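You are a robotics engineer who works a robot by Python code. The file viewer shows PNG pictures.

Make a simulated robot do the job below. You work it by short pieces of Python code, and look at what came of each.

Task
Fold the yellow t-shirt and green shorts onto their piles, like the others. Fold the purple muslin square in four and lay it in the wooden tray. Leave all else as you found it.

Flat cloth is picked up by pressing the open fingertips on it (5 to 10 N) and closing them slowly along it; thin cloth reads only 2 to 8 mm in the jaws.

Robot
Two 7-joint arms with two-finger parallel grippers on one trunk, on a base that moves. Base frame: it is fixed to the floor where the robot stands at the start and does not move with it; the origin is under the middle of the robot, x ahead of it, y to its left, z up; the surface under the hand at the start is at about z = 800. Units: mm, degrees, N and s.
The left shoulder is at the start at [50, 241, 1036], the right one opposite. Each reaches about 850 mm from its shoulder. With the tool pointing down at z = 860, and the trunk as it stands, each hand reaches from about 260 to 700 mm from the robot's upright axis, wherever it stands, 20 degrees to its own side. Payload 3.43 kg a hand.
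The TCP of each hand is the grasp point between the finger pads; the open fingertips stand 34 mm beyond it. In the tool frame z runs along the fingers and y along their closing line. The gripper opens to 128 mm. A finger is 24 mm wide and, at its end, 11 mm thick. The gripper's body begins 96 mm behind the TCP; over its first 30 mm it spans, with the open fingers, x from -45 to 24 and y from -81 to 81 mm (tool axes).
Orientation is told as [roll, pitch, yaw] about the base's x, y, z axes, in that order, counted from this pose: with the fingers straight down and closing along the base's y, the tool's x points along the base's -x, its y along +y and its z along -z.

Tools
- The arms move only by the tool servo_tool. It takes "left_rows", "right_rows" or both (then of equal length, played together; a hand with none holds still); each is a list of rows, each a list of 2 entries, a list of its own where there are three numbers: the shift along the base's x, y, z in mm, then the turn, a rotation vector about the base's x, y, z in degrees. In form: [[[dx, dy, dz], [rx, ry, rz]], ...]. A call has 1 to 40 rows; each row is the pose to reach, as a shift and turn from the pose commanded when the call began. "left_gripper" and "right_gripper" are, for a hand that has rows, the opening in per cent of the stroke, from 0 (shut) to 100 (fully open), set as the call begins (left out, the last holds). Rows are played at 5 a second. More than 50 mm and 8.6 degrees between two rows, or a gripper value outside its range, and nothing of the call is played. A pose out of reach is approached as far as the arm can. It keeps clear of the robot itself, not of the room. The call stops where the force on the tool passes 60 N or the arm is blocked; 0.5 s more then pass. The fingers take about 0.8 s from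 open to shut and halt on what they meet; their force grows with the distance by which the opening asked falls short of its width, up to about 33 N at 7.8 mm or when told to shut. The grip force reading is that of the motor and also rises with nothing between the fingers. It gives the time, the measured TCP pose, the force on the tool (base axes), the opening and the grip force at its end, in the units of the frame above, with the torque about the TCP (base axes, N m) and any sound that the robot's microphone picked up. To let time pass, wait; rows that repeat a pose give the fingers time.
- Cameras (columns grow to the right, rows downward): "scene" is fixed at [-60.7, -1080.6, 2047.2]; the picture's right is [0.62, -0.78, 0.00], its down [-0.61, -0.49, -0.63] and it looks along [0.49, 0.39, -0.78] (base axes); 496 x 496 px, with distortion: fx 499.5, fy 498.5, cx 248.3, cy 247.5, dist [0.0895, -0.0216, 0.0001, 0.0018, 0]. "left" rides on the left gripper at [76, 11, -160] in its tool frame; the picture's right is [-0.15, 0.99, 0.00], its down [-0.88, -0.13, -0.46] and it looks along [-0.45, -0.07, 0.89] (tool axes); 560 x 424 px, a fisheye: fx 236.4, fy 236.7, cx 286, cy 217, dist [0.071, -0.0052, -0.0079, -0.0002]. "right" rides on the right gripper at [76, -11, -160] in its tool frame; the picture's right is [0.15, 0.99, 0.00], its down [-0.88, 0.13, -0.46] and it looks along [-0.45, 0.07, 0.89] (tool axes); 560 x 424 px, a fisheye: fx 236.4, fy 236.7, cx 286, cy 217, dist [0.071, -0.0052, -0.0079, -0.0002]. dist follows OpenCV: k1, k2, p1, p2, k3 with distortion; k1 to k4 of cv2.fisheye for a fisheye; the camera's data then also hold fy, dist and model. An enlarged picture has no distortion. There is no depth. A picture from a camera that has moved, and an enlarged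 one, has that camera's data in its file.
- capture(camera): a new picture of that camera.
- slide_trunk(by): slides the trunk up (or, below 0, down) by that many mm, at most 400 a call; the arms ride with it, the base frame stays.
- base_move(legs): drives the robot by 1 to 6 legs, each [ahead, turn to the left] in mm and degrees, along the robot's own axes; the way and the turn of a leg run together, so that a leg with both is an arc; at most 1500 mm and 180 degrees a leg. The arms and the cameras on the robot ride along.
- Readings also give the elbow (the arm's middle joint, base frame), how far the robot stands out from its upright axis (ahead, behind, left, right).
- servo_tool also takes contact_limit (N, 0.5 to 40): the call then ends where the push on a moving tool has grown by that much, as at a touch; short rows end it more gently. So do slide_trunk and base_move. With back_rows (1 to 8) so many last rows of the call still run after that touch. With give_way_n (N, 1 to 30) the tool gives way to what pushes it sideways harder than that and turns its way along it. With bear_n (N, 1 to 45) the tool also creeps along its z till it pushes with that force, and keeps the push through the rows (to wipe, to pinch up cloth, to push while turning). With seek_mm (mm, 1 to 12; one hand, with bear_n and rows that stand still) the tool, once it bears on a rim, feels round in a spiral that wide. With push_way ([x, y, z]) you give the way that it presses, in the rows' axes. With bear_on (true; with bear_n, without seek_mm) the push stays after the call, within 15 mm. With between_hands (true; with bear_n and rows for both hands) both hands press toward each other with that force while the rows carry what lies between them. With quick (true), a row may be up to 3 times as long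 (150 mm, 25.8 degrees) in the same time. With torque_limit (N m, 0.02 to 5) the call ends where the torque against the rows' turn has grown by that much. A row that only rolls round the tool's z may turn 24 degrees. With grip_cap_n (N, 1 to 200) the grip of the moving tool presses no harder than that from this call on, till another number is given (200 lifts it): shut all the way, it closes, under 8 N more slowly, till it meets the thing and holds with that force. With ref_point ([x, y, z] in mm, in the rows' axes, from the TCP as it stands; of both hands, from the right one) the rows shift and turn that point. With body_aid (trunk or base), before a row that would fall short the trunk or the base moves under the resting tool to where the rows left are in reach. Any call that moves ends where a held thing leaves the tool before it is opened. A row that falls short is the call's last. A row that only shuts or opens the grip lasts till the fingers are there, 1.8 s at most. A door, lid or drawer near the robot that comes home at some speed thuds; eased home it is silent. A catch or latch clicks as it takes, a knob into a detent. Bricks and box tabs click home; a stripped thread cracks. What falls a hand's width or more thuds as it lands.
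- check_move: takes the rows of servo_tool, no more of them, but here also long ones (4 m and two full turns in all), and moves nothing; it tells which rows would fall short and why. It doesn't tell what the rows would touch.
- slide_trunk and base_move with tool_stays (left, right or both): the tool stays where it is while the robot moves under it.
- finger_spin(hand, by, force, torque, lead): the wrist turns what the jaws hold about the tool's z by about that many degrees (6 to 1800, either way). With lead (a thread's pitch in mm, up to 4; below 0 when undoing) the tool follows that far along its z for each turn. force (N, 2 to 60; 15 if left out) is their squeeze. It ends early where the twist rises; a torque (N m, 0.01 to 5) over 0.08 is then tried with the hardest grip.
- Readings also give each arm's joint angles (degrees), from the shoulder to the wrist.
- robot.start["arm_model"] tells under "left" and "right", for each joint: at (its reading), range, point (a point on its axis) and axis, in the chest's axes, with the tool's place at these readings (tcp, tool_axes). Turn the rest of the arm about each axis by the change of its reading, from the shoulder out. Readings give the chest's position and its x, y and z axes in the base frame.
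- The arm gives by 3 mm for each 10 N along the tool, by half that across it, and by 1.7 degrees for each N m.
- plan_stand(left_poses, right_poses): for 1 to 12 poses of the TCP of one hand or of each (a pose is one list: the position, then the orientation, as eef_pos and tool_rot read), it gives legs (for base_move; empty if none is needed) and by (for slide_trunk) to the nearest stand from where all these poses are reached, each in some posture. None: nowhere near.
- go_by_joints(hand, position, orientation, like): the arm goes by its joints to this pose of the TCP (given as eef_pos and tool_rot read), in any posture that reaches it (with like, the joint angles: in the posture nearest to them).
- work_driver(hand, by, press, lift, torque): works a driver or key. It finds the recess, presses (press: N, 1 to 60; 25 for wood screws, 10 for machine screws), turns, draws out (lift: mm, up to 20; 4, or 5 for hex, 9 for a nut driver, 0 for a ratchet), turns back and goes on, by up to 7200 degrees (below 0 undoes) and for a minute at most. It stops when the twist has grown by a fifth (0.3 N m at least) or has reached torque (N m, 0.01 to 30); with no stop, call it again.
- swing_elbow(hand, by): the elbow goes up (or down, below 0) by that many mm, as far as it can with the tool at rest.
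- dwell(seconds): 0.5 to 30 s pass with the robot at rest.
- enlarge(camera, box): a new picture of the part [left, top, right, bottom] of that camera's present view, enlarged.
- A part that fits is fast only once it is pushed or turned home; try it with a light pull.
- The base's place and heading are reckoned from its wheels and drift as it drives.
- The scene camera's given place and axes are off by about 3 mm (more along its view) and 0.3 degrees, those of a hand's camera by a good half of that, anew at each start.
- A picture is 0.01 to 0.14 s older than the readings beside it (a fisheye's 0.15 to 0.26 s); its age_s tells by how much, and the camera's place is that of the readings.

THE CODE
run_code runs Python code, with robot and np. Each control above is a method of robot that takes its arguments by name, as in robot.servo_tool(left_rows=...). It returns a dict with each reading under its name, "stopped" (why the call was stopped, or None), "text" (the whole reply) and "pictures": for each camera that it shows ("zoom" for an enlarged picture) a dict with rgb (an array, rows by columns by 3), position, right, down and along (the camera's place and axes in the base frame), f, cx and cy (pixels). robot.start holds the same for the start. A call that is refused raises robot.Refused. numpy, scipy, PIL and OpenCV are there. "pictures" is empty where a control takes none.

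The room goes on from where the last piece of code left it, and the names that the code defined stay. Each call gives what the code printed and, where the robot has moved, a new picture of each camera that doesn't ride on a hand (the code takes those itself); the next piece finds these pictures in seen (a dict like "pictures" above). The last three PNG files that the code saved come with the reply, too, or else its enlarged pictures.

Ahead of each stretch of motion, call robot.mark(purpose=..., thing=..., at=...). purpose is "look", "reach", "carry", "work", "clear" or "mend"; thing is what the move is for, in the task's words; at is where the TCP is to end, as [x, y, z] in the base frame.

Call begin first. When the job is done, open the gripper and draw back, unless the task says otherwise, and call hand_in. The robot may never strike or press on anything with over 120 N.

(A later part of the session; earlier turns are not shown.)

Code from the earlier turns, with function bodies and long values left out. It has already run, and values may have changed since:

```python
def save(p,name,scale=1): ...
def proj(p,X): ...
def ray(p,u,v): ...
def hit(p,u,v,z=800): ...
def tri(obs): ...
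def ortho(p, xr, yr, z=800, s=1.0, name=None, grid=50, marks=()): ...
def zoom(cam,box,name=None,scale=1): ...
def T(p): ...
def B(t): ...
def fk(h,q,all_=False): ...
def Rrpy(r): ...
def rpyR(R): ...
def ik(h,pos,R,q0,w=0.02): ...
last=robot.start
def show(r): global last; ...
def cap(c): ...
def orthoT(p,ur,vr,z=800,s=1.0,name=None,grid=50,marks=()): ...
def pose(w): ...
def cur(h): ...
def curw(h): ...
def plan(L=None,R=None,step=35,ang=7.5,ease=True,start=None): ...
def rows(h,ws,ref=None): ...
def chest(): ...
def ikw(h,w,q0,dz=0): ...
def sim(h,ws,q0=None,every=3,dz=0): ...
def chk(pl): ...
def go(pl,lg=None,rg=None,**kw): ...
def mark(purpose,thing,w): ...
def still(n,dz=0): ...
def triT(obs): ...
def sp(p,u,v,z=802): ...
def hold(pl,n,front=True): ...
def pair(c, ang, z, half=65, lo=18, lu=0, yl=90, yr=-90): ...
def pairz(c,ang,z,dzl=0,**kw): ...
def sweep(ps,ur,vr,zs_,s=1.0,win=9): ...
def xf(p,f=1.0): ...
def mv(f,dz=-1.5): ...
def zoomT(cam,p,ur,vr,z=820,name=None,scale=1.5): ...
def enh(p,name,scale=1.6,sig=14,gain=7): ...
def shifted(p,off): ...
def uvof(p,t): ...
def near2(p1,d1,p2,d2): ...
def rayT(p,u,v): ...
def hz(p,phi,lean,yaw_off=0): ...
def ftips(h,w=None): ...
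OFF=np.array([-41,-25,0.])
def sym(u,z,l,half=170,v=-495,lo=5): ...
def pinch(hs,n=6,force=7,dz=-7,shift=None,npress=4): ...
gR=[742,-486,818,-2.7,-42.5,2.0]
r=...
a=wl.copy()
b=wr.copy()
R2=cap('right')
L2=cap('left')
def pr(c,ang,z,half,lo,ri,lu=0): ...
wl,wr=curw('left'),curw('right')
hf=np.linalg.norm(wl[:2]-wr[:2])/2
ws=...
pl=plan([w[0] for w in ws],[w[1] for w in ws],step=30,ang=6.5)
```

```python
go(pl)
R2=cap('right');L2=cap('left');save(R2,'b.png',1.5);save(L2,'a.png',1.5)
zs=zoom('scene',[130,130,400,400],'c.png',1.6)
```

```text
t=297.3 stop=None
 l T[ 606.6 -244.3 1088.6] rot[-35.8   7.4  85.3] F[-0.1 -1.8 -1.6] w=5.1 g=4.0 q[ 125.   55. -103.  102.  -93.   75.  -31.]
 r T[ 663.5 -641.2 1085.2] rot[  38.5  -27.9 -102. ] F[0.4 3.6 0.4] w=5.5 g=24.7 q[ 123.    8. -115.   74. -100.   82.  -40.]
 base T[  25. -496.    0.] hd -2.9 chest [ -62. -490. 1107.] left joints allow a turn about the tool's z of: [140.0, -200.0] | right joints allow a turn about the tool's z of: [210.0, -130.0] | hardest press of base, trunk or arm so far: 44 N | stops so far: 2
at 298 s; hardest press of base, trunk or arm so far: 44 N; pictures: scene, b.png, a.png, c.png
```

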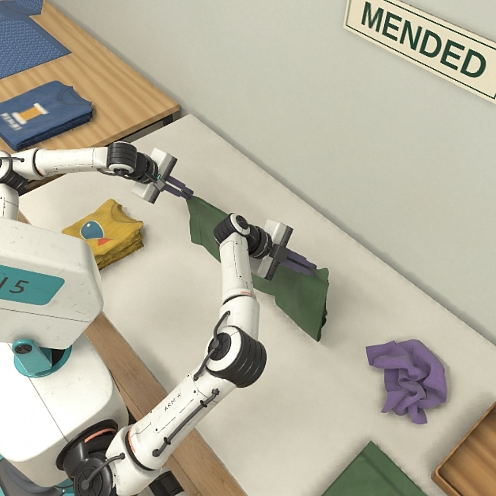

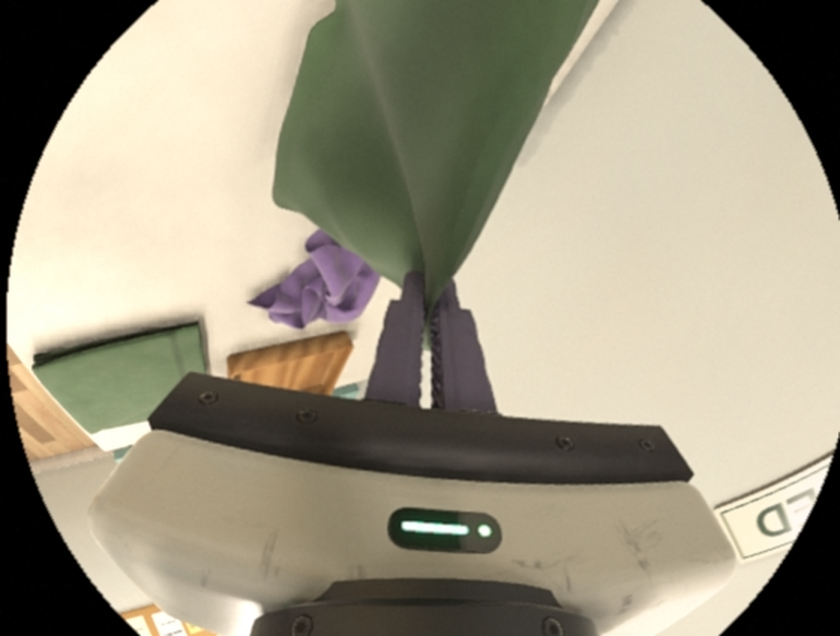

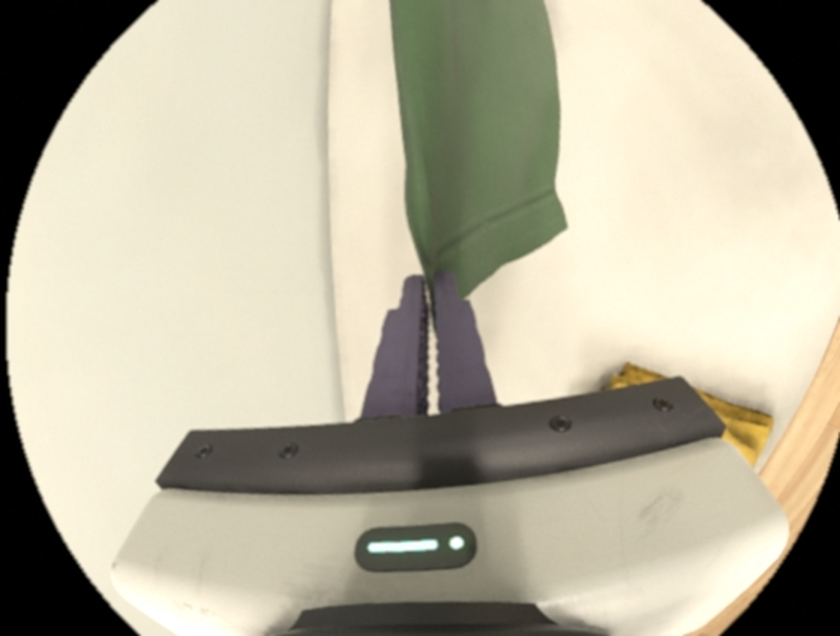

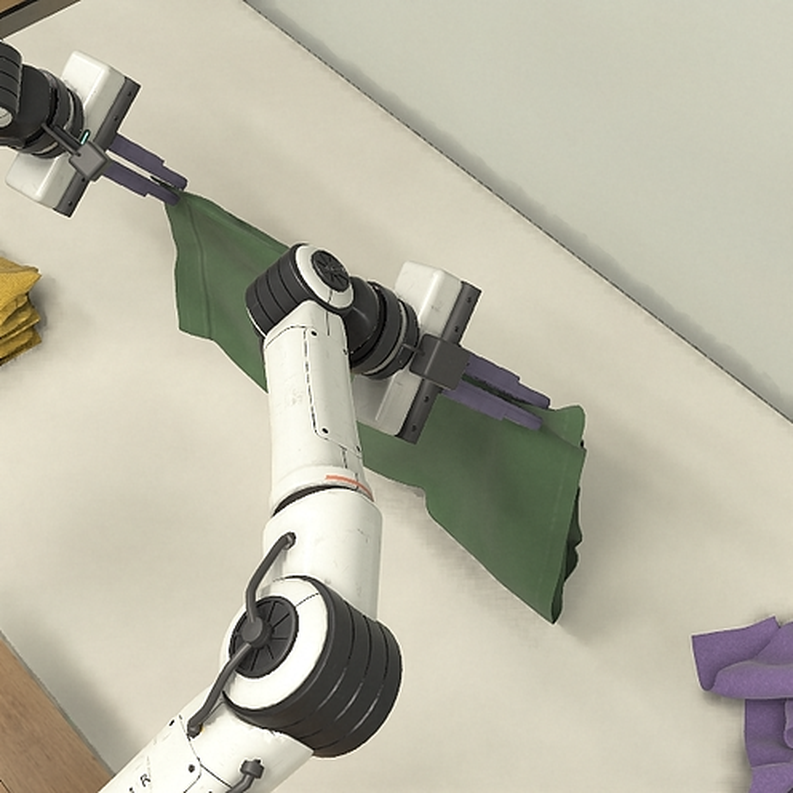

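```python
ws=[pr((c,-450),98,z,hf+1,3,ri,lu) for c,z,ri,lu in [(625,1040,24,-34),(560,978,22,-28),(480,895,20,-19),(428,840,18,-12),(396,817,16,-7)]]
mark('work','green shorts',ws[-1][0])
pl=plan([w[0] for w in ws],[w[1] for w in ws],step=22,ang=6.5); chk(pl); sim('right',pl['right'],every=8); sim('left',pl['left'],every=8)
go(pl)
R2=cap('right');L2=cap('left');save(R2,'b.png',1.5);save(L2,'a.png',1.5)
zs=zoom('scene',[120,190,350,420],'c.png',1.6)
```

```text
check 17 every row is in reach
r 0 [ 674 -654 1055  -82  -39   24] q [ 124   10 -115   77  -99   82  -38] e0.0 elb [ 323 -784 1271] wr [ 511 -551 1244]
r 8 [ 545 -654  933  -82  -26   21] q [ 121   17 -116  104  -95   84  -19] e0.0 elb [ 322 -826 1254] wr [ 428 -562 1159]
r 16 [ 425 -654  817  -82   -9   16] q [ 111   21 -119  116  -91   79  -10] e0.0 elb [ 337 -848 1204] wr [ 382 -581 1073]
l 0 [ 617 -246 1055   98  -36    3] q [ 125   56 -104  104  -93   75  -30] e0.0 elb [ 259  -17 1211] wr [ 459 -233 1274]
l 8 [ 488 -246  933   98  -24    3] q [ 121   69 -109  129  -95   77  -19] e0.0 elb [ 218   21 1168] wr [ 379 -232 1180]
l 16 [ 367 -246  817   98   -7    3] q [ 111   75 -118  140  -98   75  -13] e0.0 elb [ 200   34 1134] wr [ 332 -232 1084]
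t=302.4 stop=None
 l T[ 361.8 -244.6  851. ] rot[-7.1  4.4 87.5] F[ 0.6 -0.6  0.5] w=5.1 g=4.1 q[ 111.   75. -118.  140.  -98.   75.  -13.]
 r T[ 419.3 -644.1  850.6] rot[  8.  -17.4 -93.6] F[2.3 2.3 6.5] w=5.9 g=25.5 q[ 111.   21. -119.  117.  -91.   79.   -9.]
 base T[  25. -496.    0.] hd -2.9 chest [ -63. -490. 1106.] left joints allow a turn about the tool's z of: [160.0, -180.0] | right joints allow a turn about the tool's z of: [180.0, -160.0] | hardest press of base, trunk or arm so far: 44 N | stops so far: 2
at 303 s; hardest press of base, trunk or arm so far: 44 N; pictures: scene, b.png, a.png, c.png
```

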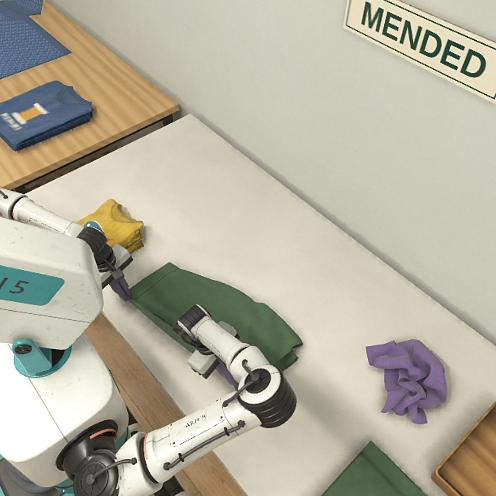

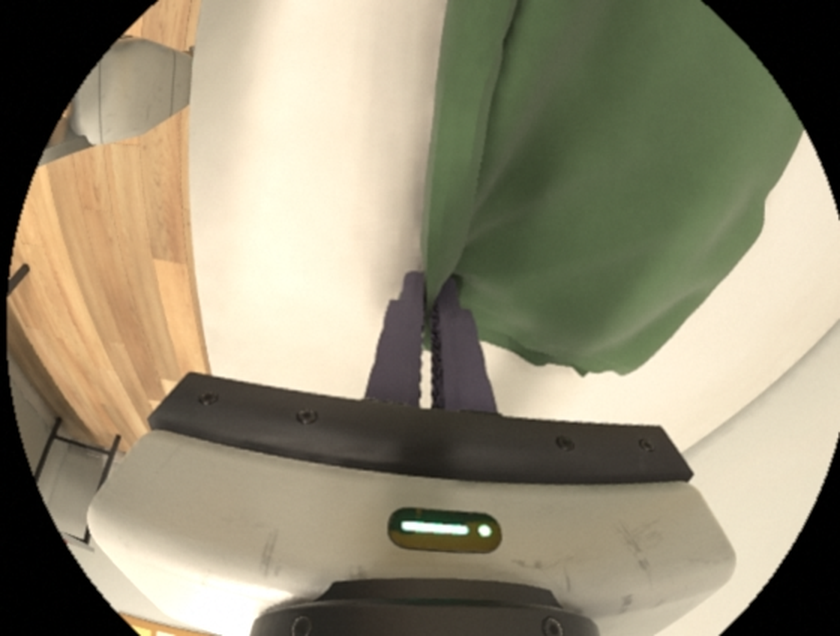

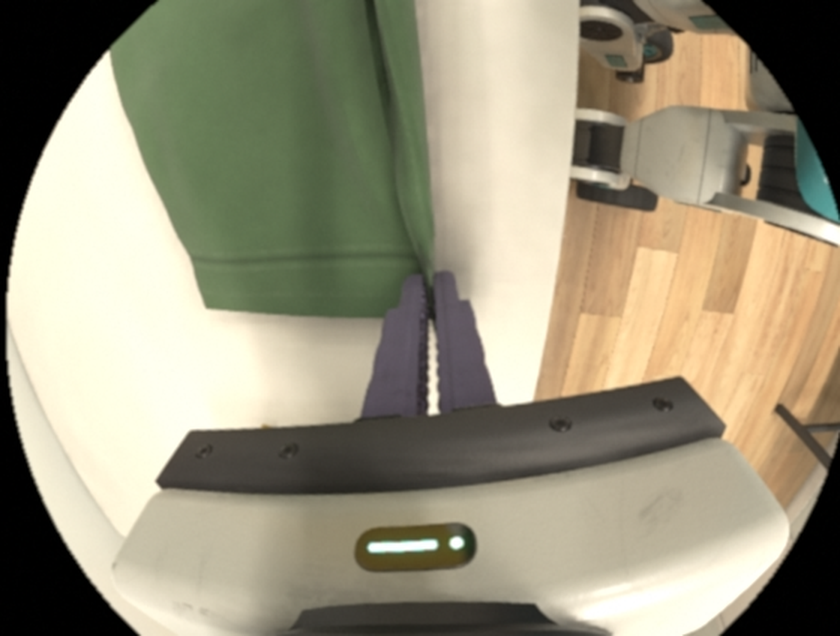

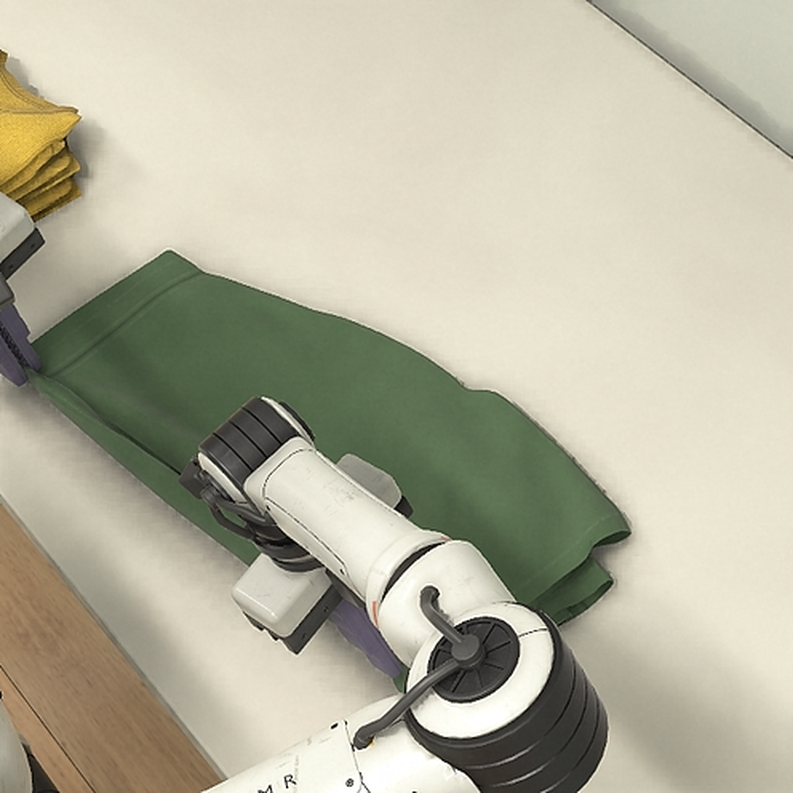

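```python
Lw=[[362,-246,860,100,-6,3],[365,-330,925,130,-4,2],[368,-420,935,160,-4,0]]
Rw=[[418,-645,862,-80,-9,15],[480,-640,930,-50,-4,8],[570,-600,940,-20,0,0]]
mark('reach','green shorts',Lw[-1])
pl=hold(plan(Lw,Rw,step=35,ang=8),3); chk(pl)
go(pl,40,40)
R2=cap('right');L2=cap('left')
orthoT(L2,(280,700),(-720,-180),805,1.8,'a.png',50)
orthoT(R2,(280,720),(-780,-300),805,1.8,'b.png',50)
zs=zoom('scene',[120,190,350,420],'c.png',1.6)
```

```text
check 14 every row is in reach
t=307.1 stop=None
 l T[ 365.9 -419.9  968.8] rot[ -1.5   3.3 149.9] F[1.5 0.7 0.3] w=40.2 g=0.1 q[ 125.   30. -106.  123.  -66.   78.   69.]
 r T[ 569.1 -599.5  972.6] rot[ -0.5   0.7 -30. ] F[ 0.5 -0.1  1.1] w=39.8 g=0.1 q[ 107.   13. -100.   64.  -72.   92. -114.]
 base T[  25. -496.    0.] hd -2.9 chest [ -63. -490. 1106.] left joints allow a turn about the tool's z of: [250.0, -140.0] | right joints allow a turn about the tool's z of: [300.0, -60.0] | hardest press of base, trunk or arm so far: 44 N | stops so far: 2
at 307 s; hardest press of base, trunk or arm so far: 44 N; pictures: scene, a.png, b.png, c.png
```

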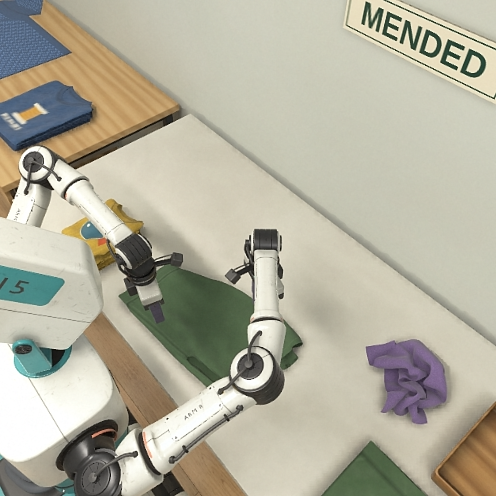

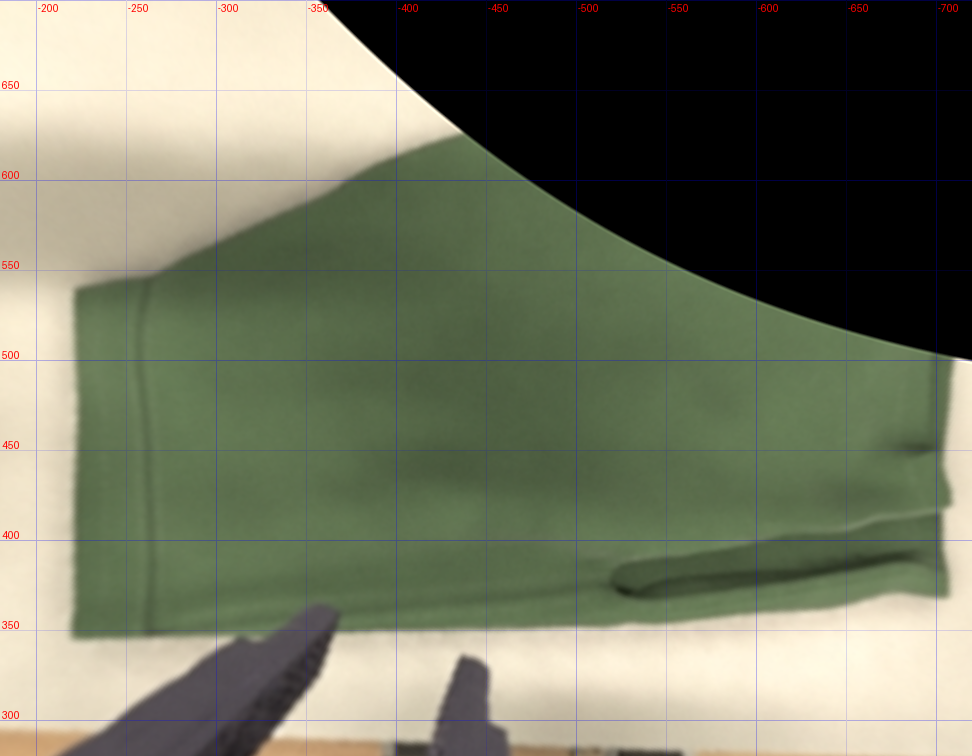

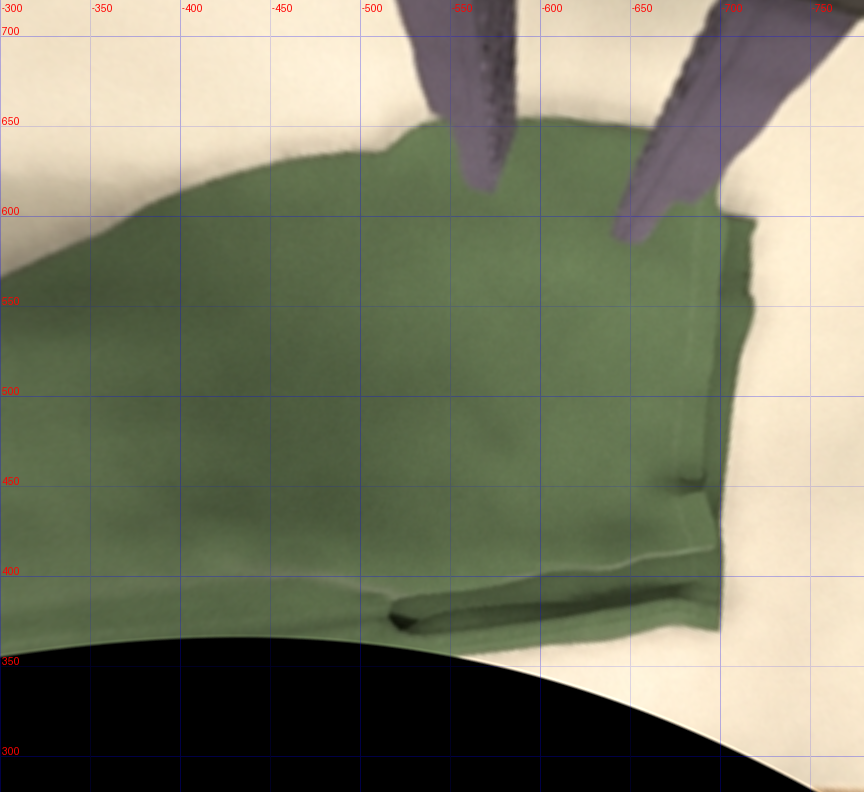

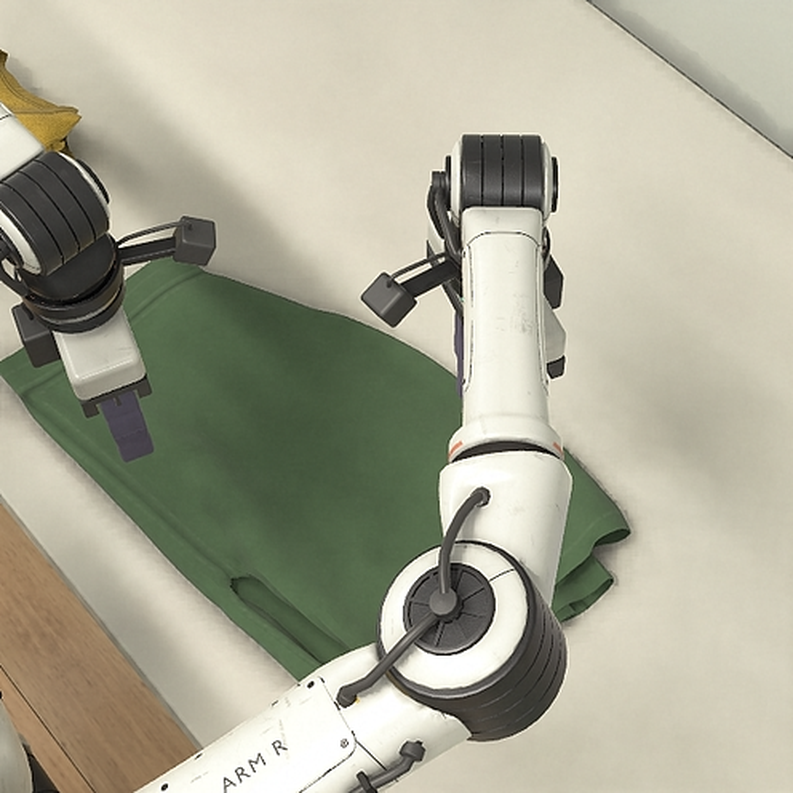

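```python
print(curw('left') if True else 0)
```

```text
[ 368.02590881 -419.77197176  934.86800987  160.24321131   -3.61258469   -0.29452198]
at 307 s; hardest press of base, trunk or arm so far: 44 N; pictures: none, as the robot has not moved
```

```python
ps=cap('scene'); pL=cap('left'); pR=cap('right')
print(OFF)
orthoT(shifted(ps,OFF),(250,1050),(-1400,150),z=803,s=0.8,name='o_scene.png')
save(pL,'l.png',1.5); save(pR,'r.png',1.5)
```

```text
[-41. -25.   0.]
at 307 s; hardest press of base, trunk or arm so far: 44 N; pictures: o_scene.png, l.png, r.png
```

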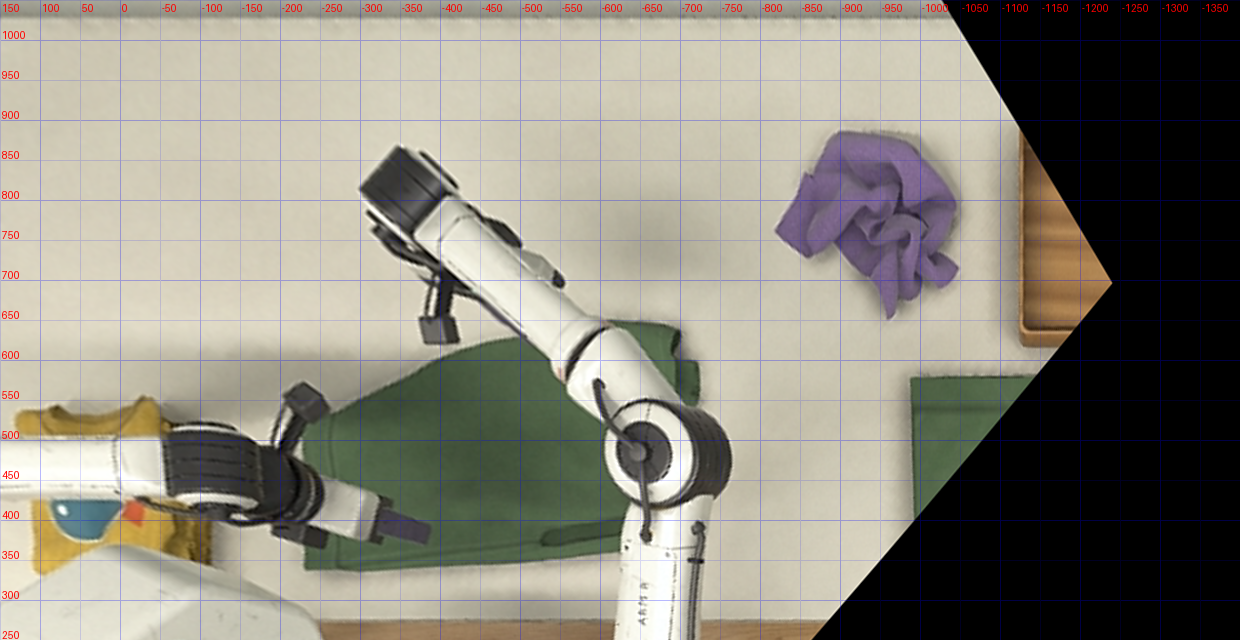

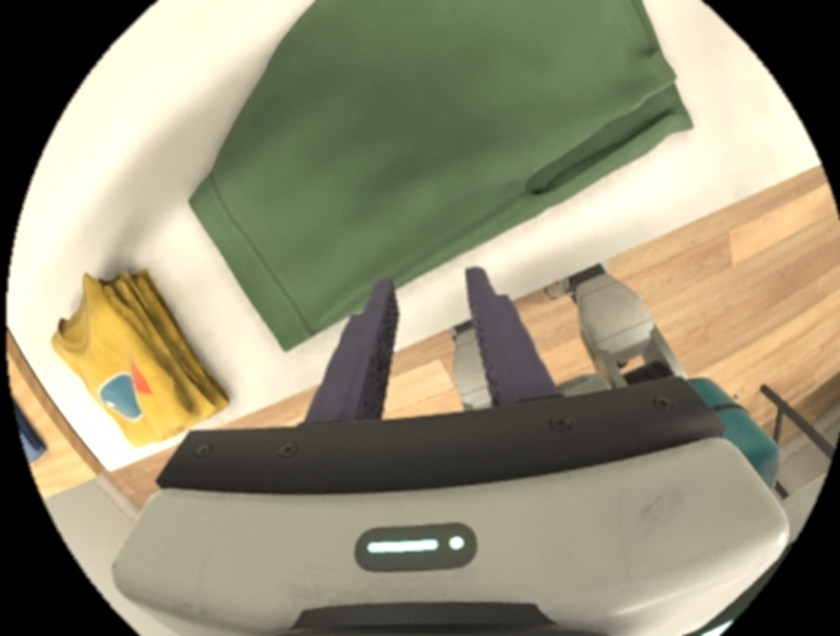

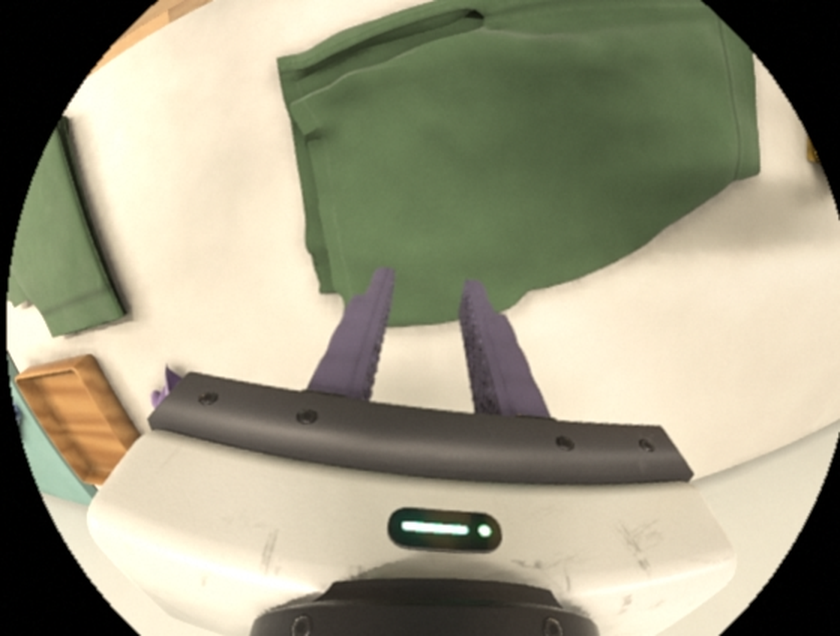

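```python
orthoT(pL,(300,700),(-780,-180),z=806,s=1.6,name='oL.png')
orthoT(pR,(300,700),(-1350,-180),z=806,s=1.0,name='oR.png')
print(last['robot x, y, heading'], last['chest position'])
Lw=[[372,-493,850,180,-8,0],[372,-493,815,180,-8,0]]
Rw=[[580,-493,850,0,-6,0],[580,-493,815,0,-6,0]]
pl=plan(L=Lw,R=Rw)
sim('left',pl['left']); sim('right',pl['right'])
```

```text
[-63.8, -492.2, -13.2] [-62.8, -489.7, 1105.5]
l 0 [ 369 -431  931  163   -4    0] q [ 125   28 -106  123  -67   76   74] e0.0 elb [ 329 -139 1264] wr [ 348 -432 1200]
l 3 [ 371 -484  886  177   -7    0] q [ 123   15 -110  120  -74   68   97] e0.0 elb [ 351 -204 1263] wr [ 337 -484 1153]
l 6 [ 372 -493  815  180   -8    0] q [ 116   10 -117  119  -85   61  107] e0.0 elb [ 372 -235 1232] wr [ 334 -493 1082]
r 0 [ 570 -583  934  -17    0    0] q [ 107   11 -100   64  -72   91 -115] e0.0 elb [ 356 -794 1192] wr [ 569 -583 1204]
r 3 [ 579 -507  887   -3   -5    0] q [ 103    2 -102   61  -78   83 -122] e0.0 elb [ 367 -741 1169] wr [ 554 -507 1155]
r 6 [ 580 -493  815    0   -6    0] q [  96   -1 -105   61  -82   76 -122] e0.0 elb [ 372 -729 1133] wr [ 552 -493 1084]
at 307 s; hardest press of base, trunk or arm so far: 44 N; pictures: oL.png, oR.png
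```

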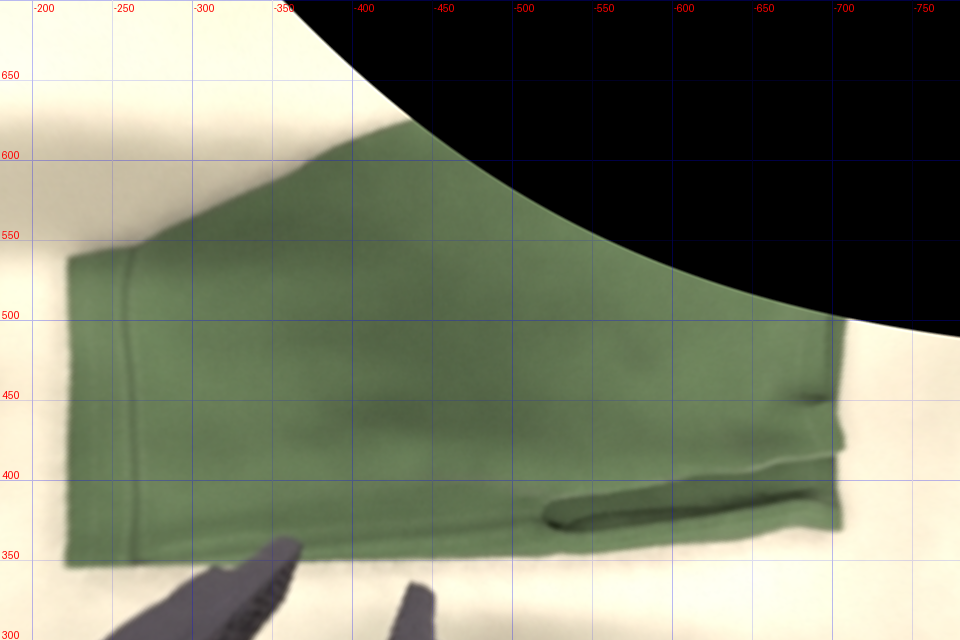

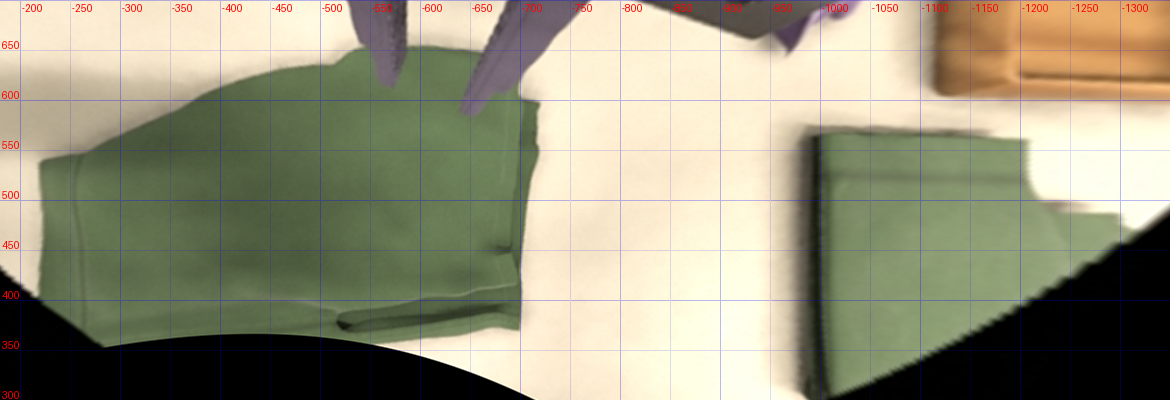

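```python
Lw=[[398,-490,850,180,-9,0],[399,-490,817,180,-9,0]]
Rw=[[582,-490,850,0,0,0],[582,-490,817,0,0,0]]
pl=plan(L=Lw,R=Rw)
sim('right',pl['right'],every=6)
print(chk(pl))
mark('reach','green shorts',Lw[-1])
r=go(pl,70,70)
pL=cap('left'); pR=cap('right'); save(pL,'l.png',1.5); save(pR,'r.png',1.5)
```

```text
r 0 [ 571 -583  934  -17    1    0] q [ 107   11 -100   62  -72   92 -116] e0.0 elb [ 357 -790 1191] wr [ 574 -582 1204]
r 6 [ 582 -490  817    0    0    0] q [  94   -6 -104   47  -77   82 -131] e0.0 elb [ 371 -701 1122] wr [ 582 -490 1087]
check 7 every row is in reach
None
t=309.0 stop=None
 l T[ 393.5 -489.3  850.7] rot[  0.1   9.4 169.3] F[1.  1.  0.7] w=69.8 g=0.2 q[ 115.   11. -118.  116.  -86.   62.  103.]
 r T[ 582.7 -490.5  851.6] rot[ -0.2  -0.2 -10.3] F[1.1 0.8 1.3] w=69.8 g=0.1 q[  94.   -6. -103.   47.  -78.   83. -131.]
 base T[  25. -496.    0.] hd -2.9 chest [ -63. -490. 1105.] left joints allow a turn about the tool's z of: [270.0, -70.0] | right joints allow a turn about the tool's z of: [310.0, -40.0] | hardest press of base, trunk or arm so far: 44 N | stops so far: 2
at 309 s; hardest press of base, trunk or arm so far: 44 N; pictures: scene, l.png, r.png
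```

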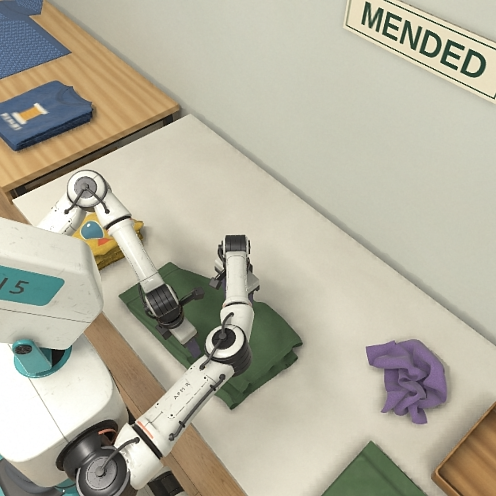

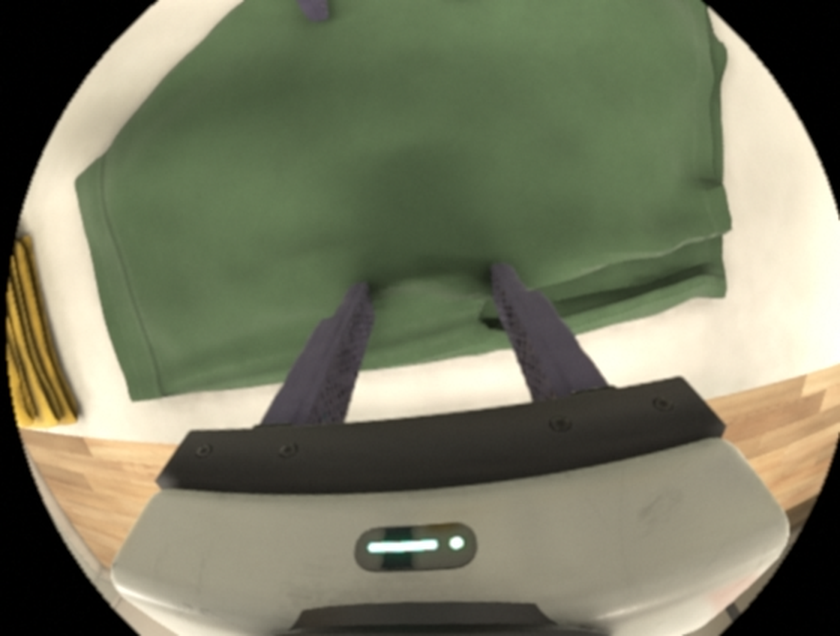

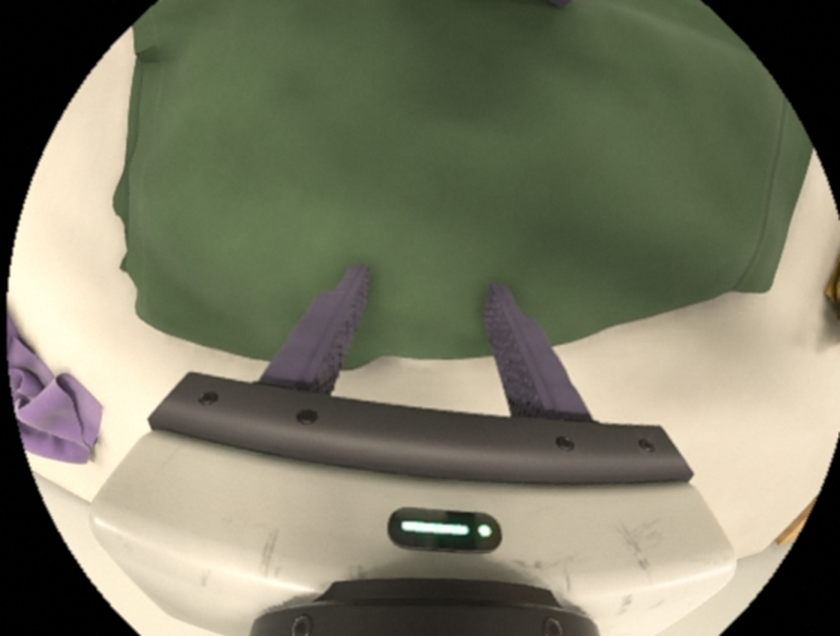

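```python
print(curw('left').round(),curw('right').round())
mark('work','green shorts',[399,-490,803,180,-9,0])
r=pinch(['left','right'],n=7,force=9,dz=-9,npress=4)
pL=cap('left'); pR=cap('right'); save(pL,'l.png',1.5); save(pR,'r.png',1.5)
```

```text
[ 399. -489.  817.  180.   -9.    0.] [ 583. -491.  818.   -0.   -0.    0.]
t=310.1 stop=None
 l T[ 393.9 -489.7  839.2] rot[  0.    9.5 169.3] F[-0.2  1.8  7.1] w=69.8 g=0.1 q[ 114.   11. -119.  116.  -88.   61.  104.]
 r T[ 582.1 -490.7  839.8] rot[ -0.3  -0.3 -10.3] F[1.1 0.5 2.7] w=69.8 g=0.0 q[  92.   -6. -103.   47.  -79.   82. -131.]
 base T[  25. -496.    0.] hd -2.9 chest [ -63. -490. 1105.] left joints allow a turn about the tool's z of: [270.0, -70.0] | right joints allow a turn about the tool's z of: [310.0, -40.0] | hardest press of base, trunk or arm so far: 44 N | stops so far: 2
t=316.5 stop=None
 l T[ 395.2 -490.   839.1] rot[ -0.1   9.3 169.6] F[0.9 1.8 9.7] w=8.6 g=12.1 q[ 114.   11. -119.  115.  -87.   61.  103.]
 r T[ 581.8 -490.7  838.7] rot[ -0.1  -0.6 -10.4] F[-0.2  1.5  8.7] w=7.0 g=19.1 q[  92.   -6. -103.   48.  -79.   81. -130.]
 base T[  25. -496.    0.] hd -2.9 chest [ -64. -490. 1105.] left joints allow a turn about the tool's z of: [270.0, -70.0] | right joints allow a turn about the tool's z of: [310.0, -40.0] | hardest press of base, trunk or arm so far: 44 N | stops so far: 2
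at 317 s; hardest press of base, trunk or arm so far: 44 N; pictures: scene, l.png, r.png
```

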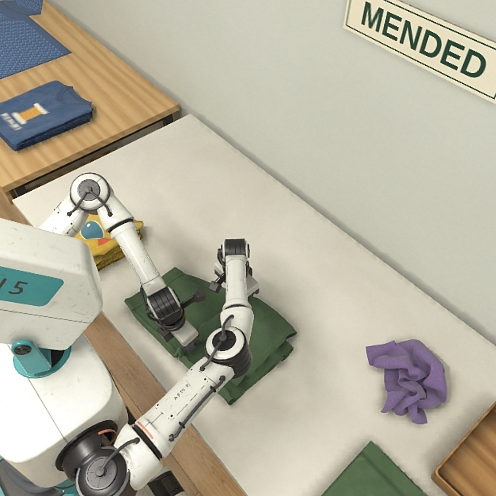

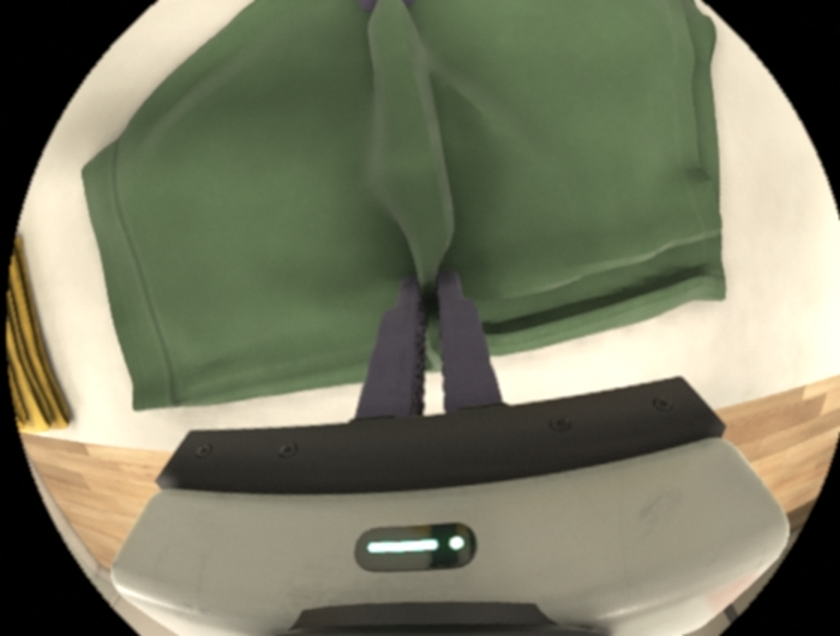

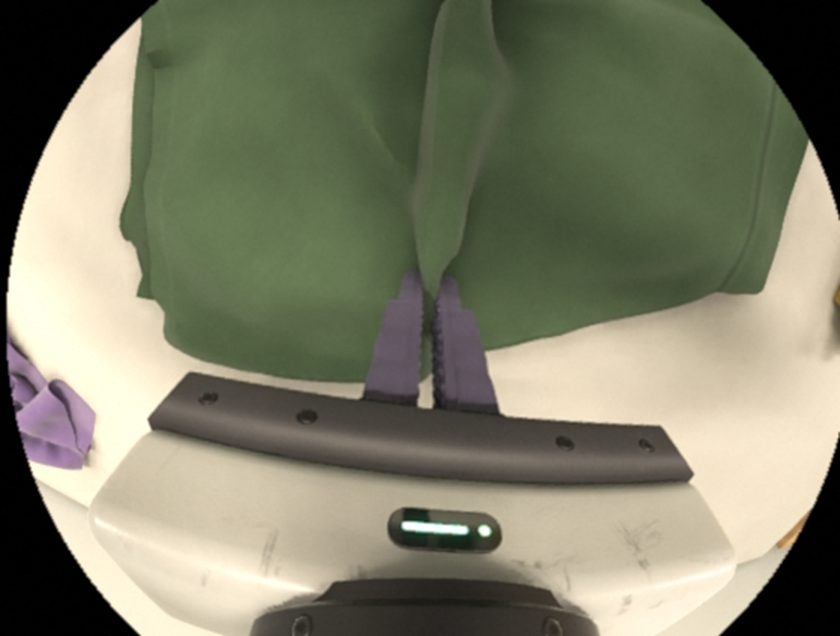

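```python
print(curw('left').round(),curw('right').round())
Lw=[[400,-490,900,180,-9,0]]
Rw=[[582,-490,900,0,0,0]]
pl=plan(L=Lw,R=Rw,step=28)
mark('carry','green shorts',Lw[-1])
r=go(pl,0,0,grip_cap_n=200)
pL=cap('left'); pR=cap('right'); save(pL,'l.png',1.5); save(pR,'r.png',1.5)
z_=zoom('scene',[110,240,320,450],'z.png',1.5)
```

```text
[ 401. -490.  806.  180.   -9.   -0.] [ 582. -491.  805.   -0.   -1.    0.]
t=318.0 stop=None
 l T[ 394.3 -489.5  929.1] rot[  0.3   8.9 169.6] F[ 2.   0.9 -0.5] w=8.2 g=10.5 q[ 122.   16. -109.  115.  -75.   70.   96.]
 r T[ 582.6 -490.1  930. ] rot[ -0.1   0.3 -10.4] F[ 0.5 -0.1  0.1] w=6.6 g=17.9 q[ 100.   -6.  -99.   45.  -76.   91. -132.]
 base T[  25. -496.    0.] hd -2.9 chest [ -63. -490. 1105.] left joints allow a turn about the tool's z of: [270.0, -130.0] | right joints allow a turn about the tool's z of: [310.0, -40.0] | hardest press of base, trunk or arm so far: 44 N | stops so far: 2
at 318 s; hardest press of base, trunk or arm so far: 44 N; pictures: scene, l.png, r.png, z.png
```

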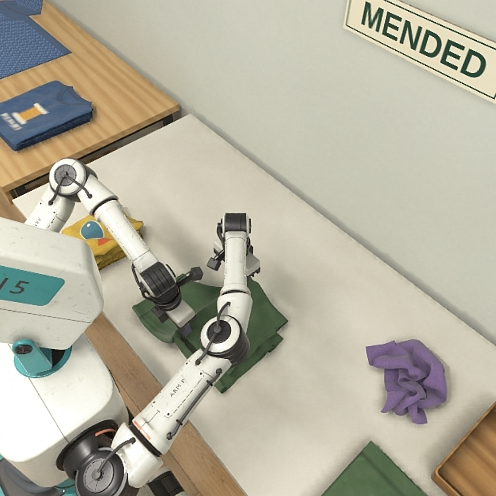

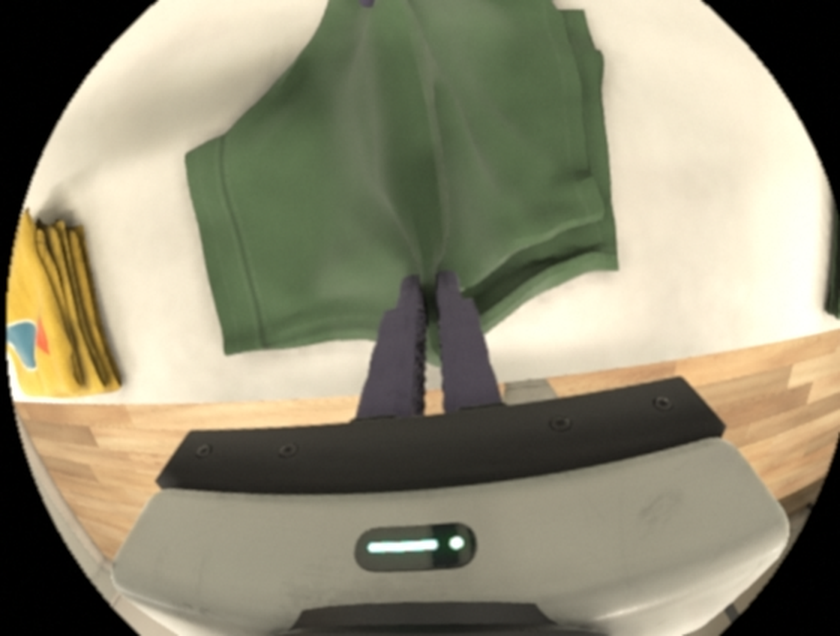

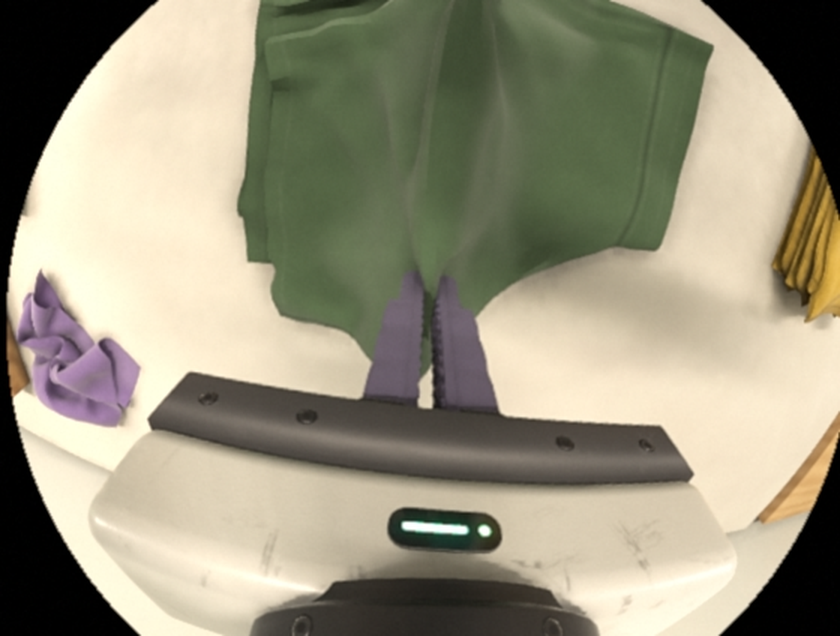

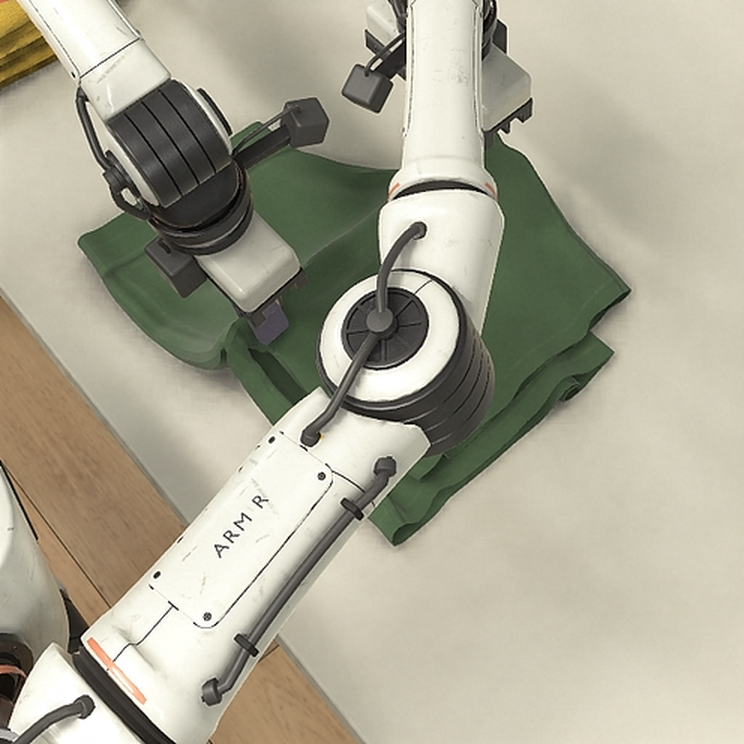

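```python
orthoT(pL,(300,700),(-780,-180),z=803,s=1.6,name='oL.png')
orthoT(pR,(300,700),(-780,-180),z=803,s=1.6,name='oR.png')
```

```text
at 318 s; hardest press of base, trunk or arm so far: 44 N; pictures: oL.png, oR.png
```

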